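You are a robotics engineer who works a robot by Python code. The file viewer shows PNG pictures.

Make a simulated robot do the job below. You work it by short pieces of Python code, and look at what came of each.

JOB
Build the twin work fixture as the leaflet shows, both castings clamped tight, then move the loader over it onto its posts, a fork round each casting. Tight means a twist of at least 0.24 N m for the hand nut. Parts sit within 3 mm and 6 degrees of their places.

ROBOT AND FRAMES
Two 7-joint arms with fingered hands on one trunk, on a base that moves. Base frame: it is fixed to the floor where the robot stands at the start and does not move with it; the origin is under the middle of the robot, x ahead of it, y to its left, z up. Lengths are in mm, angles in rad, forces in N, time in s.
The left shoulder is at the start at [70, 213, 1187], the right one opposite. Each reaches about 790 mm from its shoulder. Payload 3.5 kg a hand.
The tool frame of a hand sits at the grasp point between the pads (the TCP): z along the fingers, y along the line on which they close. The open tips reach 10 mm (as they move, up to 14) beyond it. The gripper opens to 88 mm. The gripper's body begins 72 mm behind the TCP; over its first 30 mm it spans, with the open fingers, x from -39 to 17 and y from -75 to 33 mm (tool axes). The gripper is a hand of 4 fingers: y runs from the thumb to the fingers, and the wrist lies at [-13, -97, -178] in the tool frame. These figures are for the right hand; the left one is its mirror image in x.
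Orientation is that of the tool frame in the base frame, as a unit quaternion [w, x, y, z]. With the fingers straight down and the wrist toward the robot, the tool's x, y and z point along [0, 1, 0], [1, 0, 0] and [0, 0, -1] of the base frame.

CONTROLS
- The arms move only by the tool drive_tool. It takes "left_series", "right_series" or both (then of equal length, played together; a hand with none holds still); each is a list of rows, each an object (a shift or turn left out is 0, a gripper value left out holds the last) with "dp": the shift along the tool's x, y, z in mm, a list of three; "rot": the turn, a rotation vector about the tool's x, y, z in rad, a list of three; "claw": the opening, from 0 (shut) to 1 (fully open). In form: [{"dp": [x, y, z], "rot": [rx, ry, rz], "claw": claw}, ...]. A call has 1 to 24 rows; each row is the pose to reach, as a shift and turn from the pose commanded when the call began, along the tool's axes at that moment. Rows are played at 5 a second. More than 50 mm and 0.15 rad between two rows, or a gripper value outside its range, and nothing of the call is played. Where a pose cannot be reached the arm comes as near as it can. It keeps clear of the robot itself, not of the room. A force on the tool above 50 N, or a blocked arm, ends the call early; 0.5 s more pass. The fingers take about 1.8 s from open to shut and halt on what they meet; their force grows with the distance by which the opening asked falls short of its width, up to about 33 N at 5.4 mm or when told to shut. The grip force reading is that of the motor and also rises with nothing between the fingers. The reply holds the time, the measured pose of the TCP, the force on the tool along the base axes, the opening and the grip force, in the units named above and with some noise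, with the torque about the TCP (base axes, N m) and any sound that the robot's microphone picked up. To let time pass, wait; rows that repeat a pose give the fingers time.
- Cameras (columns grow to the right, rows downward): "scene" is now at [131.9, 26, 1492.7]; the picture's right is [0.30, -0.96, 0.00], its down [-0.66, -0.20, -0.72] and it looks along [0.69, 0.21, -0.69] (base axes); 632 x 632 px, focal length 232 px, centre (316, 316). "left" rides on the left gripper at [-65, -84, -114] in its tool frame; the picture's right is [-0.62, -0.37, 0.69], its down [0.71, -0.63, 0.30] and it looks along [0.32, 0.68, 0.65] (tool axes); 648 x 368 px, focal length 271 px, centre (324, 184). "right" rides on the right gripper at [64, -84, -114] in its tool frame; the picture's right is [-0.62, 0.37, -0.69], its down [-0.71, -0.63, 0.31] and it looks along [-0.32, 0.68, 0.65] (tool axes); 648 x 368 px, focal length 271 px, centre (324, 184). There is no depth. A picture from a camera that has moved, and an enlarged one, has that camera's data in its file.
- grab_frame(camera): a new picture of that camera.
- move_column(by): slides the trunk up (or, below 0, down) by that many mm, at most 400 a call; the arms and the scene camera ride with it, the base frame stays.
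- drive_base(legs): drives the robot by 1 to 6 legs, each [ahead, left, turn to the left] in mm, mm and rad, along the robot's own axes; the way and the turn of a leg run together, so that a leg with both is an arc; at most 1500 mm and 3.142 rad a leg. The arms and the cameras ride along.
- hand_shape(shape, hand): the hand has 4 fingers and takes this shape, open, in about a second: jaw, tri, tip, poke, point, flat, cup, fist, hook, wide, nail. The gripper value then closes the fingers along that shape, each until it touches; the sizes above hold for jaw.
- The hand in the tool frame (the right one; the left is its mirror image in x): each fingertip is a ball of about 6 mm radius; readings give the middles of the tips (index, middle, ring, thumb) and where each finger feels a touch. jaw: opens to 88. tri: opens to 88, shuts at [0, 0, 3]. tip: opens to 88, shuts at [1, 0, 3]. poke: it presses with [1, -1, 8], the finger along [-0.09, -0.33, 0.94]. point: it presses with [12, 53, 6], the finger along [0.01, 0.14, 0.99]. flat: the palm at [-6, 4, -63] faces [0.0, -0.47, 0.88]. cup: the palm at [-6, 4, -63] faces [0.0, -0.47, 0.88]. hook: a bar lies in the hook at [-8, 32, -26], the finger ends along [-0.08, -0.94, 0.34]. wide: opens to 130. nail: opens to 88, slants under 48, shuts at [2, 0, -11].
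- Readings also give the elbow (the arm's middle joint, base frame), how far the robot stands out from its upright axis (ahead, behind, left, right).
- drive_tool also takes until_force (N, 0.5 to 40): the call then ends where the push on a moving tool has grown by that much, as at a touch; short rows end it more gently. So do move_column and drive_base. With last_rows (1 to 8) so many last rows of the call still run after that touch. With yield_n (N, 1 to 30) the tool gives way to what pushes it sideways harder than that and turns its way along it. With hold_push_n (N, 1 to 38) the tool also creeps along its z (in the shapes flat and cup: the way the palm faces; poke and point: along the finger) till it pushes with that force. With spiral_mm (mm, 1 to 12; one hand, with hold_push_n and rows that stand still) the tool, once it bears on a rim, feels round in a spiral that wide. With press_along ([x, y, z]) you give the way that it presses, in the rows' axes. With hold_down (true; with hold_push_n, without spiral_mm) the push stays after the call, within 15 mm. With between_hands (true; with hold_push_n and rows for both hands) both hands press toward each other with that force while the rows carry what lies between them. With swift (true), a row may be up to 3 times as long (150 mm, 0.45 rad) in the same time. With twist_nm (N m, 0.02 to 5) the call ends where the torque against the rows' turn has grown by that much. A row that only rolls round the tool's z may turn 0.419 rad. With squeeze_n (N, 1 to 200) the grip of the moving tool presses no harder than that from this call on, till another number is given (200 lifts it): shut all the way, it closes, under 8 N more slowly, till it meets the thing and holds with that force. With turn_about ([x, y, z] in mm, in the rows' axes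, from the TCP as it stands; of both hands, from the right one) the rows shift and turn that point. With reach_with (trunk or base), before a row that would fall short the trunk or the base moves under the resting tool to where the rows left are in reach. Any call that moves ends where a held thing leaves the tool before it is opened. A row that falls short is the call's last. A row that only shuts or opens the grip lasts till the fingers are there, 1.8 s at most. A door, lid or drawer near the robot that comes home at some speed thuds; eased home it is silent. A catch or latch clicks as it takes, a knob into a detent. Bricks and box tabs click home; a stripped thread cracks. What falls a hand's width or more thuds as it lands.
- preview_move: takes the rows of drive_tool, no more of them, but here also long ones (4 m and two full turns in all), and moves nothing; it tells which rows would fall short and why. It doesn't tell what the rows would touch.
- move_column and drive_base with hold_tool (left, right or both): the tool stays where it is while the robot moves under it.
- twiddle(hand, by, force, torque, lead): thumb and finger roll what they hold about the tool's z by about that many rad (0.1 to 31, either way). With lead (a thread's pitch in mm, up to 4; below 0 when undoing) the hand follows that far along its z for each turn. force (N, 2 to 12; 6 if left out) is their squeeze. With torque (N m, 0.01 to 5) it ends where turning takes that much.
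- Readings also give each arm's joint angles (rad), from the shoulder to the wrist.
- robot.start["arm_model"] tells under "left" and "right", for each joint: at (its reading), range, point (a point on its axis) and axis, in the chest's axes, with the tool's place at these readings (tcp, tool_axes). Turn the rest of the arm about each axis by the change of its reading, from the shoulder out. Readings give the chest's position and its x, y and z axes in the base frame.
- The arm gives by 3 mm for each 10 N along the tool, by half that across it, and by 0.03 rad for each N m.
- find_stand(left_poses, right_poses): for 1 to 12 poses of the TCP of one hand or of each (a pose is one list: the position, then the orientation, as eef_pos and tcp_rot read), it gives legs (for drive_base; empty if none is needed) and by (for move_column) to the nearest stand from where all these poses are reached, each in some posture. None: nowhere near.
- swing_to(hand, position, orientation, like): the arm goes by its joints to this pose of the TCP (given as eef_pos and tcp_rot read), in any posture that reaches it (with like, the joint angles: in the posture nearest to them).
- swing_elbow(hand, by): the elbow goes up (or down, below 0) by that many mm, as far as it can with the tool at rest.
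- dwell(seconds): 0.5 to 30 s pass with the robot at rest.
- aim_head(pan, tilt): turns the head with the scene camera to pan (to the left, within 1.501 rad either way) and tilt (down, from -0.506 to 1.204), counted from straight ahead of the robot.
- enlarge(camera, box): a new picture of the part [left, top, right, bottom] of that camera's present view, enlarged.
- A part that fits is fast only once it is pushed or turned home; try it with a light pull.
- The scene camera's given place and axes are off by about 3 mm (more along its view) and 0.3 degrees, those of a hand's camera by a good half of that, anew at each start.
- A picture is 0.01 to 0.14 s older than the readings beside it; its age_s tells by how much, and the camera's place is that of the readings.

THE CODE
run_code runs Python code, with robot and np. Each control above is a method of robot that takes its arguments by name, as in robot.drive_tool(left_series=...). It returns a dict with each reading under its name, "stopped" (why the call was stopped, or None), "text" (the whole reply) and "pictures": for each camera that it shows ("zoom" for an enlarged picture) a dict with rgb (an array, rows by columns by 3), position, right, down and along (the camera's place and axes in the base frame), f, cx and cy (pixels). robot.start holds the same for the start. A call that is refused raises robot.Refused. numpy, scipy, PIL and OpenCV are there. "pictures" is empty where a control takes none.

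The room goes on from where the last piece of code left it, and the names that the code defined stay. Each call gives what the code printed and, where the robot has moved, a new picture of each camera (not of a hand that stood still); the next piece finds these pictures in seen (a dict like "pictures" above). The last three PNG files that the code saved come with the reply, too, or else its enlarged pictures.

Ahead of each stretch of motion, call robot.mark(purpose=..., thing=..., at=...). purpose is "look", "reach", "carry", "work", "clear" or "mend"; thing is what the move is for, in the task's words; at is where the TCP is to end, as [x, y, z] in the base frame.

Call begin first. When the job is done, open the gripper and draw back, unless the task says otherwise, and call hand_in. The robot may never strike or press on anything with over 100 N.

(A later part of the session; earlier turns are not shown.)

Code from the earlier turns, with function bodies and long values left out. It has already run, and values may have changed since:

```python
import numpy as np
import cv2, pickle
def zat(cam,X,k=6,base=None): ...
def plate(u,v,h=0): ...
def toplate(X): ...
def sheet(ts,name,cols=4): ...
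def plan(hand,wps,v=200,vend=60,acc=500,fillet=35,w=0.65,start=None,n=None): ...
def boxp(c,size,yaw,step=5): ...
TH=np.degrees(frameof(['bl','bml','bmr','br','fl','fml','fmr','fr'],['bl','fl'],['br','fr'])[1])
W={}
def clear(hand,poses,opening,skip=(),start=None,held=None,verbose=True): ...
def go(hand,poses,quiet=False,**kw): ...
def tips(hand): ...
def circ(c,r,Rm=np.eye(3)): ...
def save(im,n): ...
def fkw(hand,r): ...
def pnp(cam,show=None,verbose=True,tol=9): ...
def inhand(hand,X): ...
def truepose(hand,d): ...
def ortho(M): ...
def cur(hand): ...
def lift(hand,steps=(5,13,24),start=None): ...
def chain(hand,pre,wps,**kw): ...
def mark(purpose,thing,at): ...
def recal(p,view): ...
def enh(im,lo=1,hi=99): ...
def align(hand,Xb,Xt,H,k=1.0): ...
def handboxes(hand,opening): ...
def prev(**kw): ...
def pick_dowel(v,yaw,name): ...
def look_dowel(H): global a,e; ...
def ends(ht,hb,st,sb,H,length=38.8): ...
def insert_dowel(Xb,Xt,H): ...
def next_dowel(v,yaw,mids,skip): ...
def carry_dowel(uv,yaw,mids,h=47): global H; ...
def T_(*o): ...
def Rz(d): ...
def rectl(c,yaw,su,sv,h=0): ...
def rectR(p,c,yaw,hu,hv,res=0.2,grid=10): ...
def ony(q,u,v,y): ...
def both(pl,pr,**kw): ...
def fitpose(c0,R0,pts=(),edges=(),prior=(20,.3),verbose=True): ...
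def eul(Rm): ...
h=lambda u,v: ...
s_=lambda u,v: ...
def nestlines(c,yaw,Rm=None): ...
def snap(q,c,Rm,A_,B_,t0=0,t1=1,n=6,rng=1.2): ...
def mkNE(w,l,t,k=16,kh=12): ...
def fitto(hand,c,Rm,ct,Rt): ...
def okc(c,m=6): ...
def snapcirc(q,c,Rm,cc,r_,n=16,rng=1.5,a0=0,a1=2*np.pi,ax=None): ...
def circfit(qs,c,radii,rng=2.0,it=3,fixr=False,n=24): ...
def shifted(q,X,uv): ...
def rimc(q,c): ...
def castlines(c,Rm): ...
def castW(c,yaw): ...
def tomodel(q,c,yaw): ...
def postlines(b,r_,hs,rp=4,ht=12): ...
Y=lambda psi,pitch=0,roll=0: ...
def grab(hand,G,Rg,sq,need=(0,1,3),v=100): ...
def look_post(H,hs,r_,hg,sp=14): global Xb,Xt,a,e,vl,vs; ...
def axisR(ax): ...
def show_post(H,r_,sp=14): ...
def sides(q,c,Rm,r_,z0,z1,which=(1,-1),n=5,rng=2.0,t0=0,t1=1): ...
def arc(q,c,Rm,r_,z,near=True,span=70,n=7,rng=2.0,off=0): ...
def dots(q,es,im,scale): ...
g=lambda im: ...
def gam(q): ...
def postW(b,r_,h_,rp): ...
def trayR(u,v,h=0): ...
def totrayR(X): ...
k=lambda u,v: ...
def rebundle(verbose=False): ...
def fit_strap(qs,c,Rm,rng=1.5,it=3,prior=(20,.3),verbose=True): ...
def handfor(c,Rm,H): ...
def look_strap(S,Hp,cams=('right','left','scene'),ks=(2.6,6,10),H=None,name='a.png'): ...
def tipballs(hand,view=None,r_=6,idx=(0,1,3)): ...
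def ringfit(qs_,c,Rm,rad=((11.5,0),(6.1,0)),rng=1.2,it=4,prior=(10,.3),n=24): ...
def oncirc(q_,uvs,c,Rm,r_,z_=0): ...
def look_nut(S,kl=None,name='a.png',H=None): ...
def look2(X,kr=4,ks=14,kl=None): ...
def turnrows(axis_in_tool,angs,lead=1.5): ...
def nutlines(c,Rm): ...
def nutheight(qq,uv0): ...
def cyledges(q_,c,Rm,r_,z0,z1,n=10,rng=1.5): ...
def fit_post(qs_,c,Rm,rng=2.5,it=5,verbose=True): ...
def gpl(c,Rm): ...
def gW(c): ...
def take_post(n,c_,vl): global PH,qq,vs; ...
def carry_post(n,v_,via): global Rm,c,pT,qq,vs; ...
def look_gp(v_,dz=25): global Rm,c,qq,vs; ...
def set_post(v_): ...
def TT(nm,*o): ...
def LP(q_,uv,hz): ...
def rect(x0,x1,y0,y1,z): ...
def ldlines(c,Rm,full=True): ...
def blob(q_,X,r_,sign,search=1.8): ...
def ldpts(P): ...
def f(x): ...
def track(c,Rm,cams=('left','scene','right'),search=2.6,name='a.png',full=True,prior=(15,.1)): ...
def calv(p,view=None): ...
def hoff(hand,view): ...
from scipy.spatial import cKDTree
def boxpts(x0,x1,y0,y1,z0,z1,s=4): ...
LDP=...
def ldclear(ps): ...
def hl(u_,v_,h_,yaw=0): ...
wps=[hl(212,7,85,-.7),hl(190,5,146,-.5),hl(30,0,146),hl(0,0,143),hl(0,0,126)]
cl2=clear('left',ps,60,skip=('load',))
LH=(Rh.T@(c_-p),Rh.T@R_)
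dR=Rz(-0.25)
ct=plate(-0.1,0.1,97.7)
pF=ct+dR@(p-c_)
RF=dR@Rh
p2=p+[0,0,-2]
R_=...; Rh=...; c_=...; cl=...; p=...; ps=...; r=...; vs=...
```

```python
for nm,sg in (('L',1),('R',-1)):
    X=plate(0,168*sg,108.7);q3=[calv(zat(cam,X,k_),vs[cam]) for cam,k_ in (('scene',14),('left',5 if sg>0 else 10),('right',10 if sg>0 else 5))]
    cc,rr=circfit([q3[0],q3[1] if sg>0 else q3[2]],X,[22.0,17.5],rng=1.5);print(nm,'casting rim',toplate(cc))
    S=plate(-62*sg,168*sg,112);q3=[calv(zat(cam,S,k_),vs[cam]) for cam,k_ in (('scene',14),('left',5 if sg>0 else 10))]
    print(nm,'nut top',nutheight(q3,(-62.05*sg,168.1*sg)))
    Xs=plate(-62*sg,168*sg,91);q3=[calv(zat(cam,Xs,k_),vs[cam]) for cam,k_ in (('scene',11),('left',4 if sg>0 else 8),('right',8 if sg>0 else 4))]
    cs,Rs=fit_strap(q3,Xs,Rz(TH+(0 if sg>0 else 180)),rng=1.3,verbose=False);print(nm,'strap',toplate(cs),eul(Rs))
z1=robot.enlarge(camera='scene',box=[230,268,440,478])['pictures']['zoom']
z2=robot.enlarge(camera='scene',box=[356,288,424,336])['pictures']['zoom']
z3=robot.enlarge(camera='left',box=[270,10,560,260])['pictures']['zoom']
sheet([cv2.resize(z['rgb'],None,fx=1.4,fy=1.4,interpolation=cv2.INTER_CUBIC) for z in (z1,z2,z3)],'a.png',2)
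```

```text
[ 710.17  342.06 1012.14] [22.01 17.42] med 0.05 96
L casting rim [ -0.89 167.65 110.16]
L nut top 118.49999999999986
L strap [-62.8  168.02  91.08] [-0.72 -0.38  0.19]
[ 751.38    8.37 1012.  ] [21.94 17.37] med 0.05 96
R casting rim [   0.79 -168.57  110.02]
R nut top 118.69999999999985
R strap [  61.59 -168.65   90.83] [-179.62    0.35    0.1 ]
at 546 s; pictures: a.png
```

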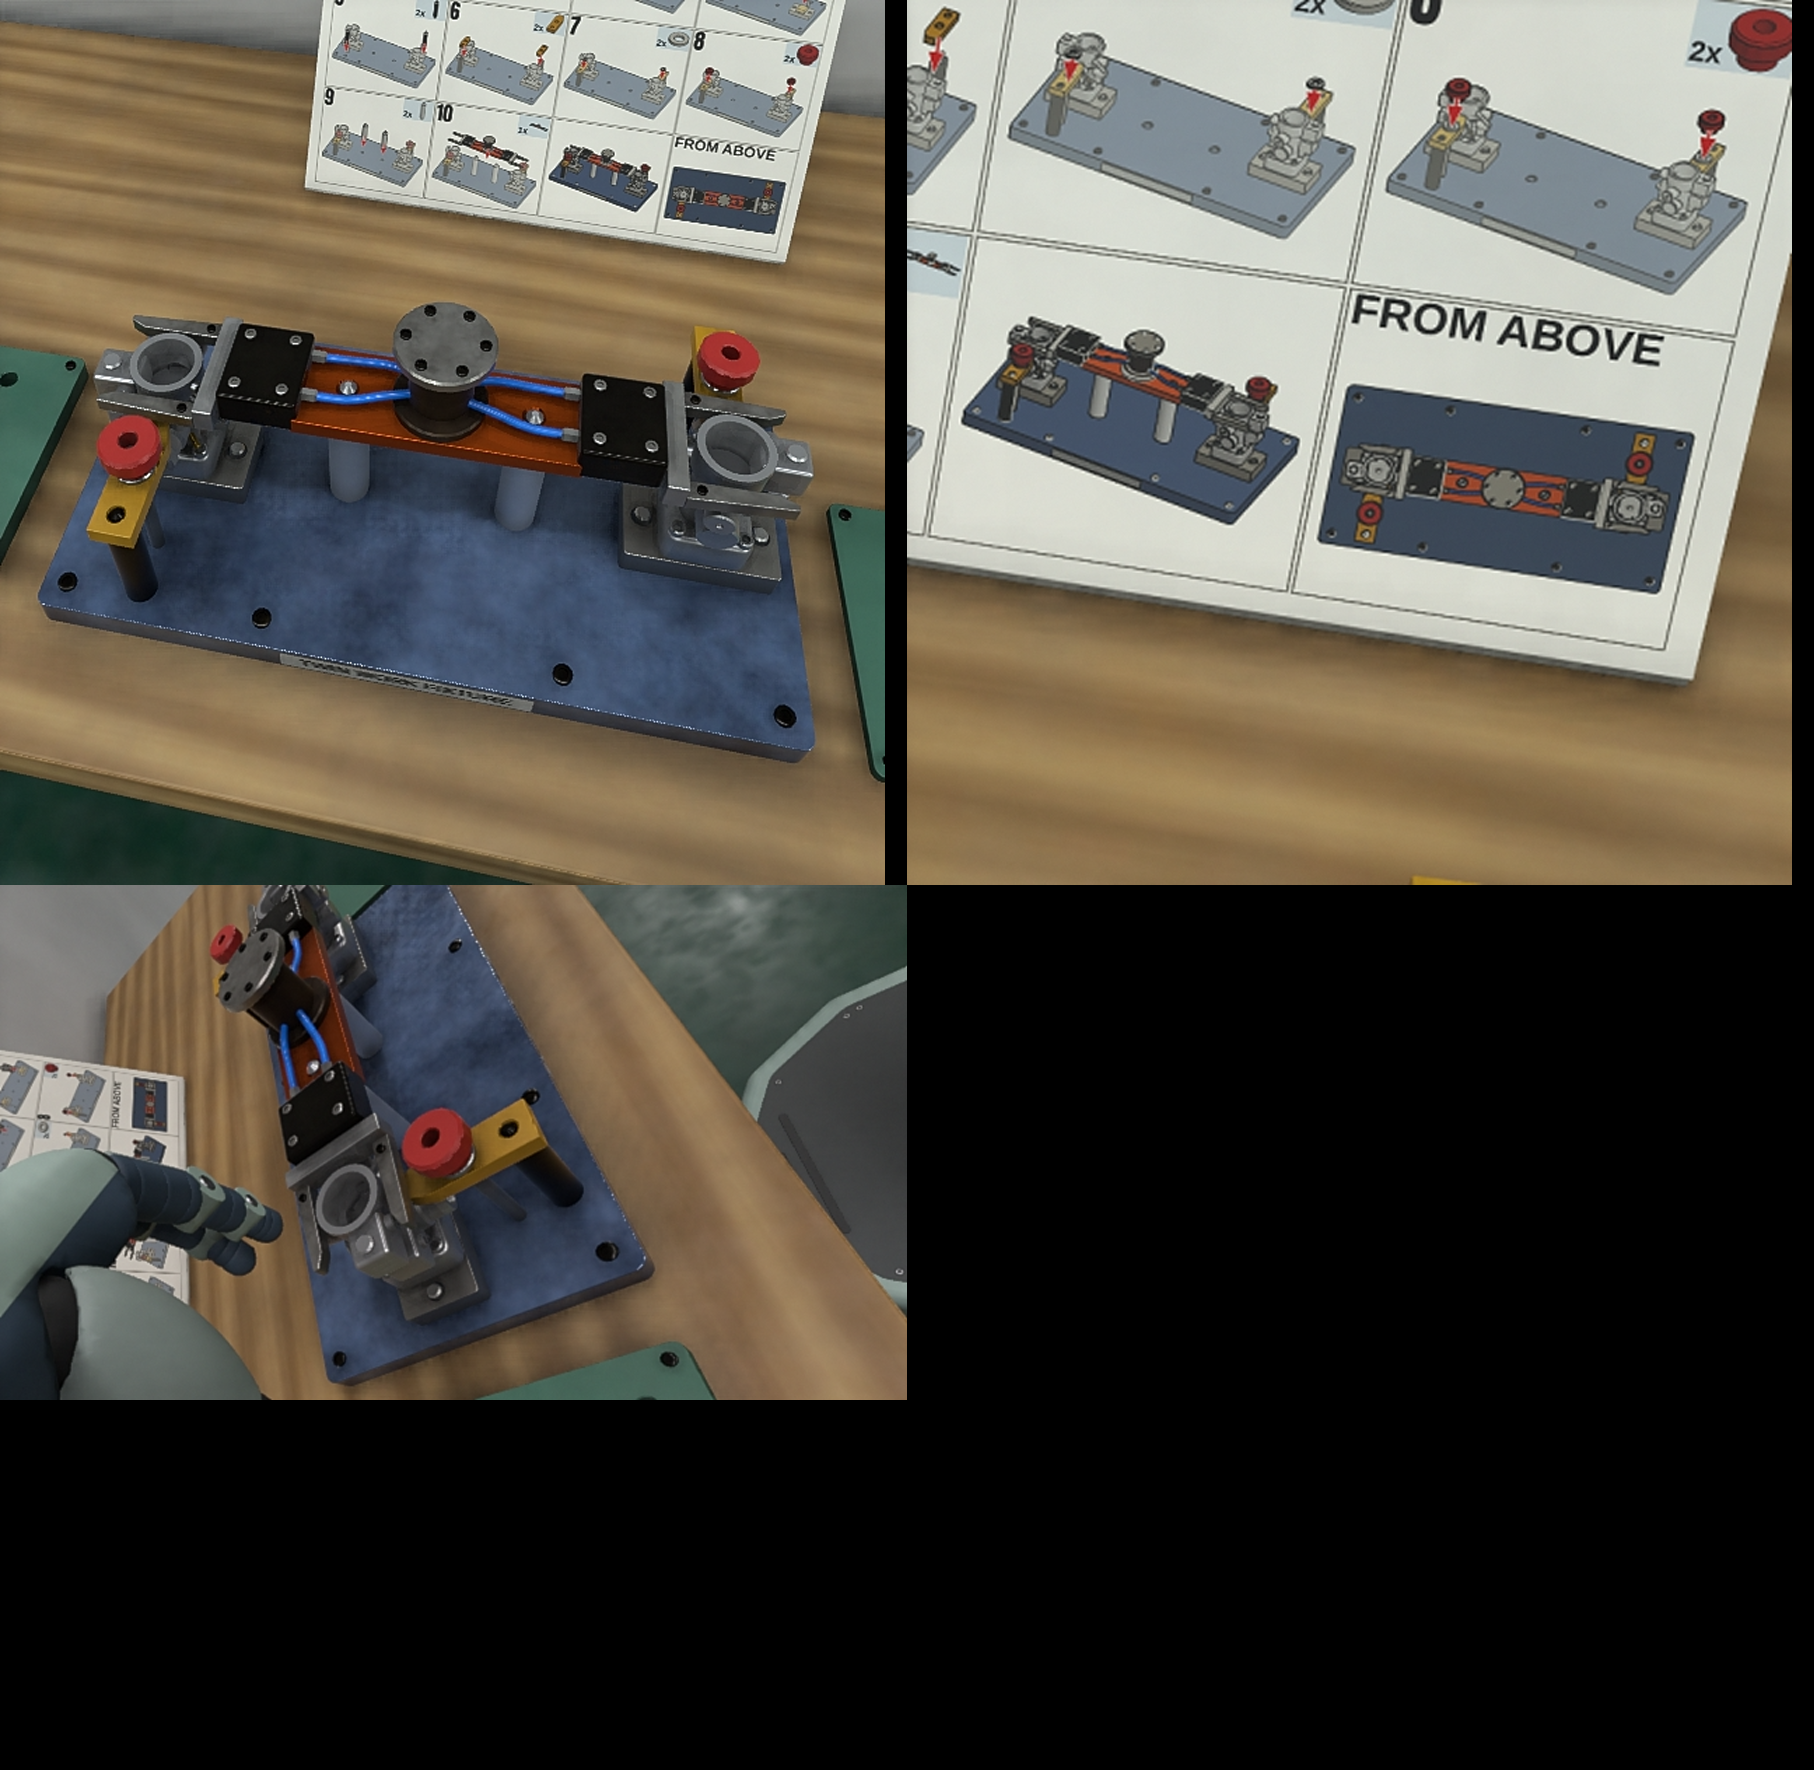

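Request:
hand_in()

```text
Handed in.
```

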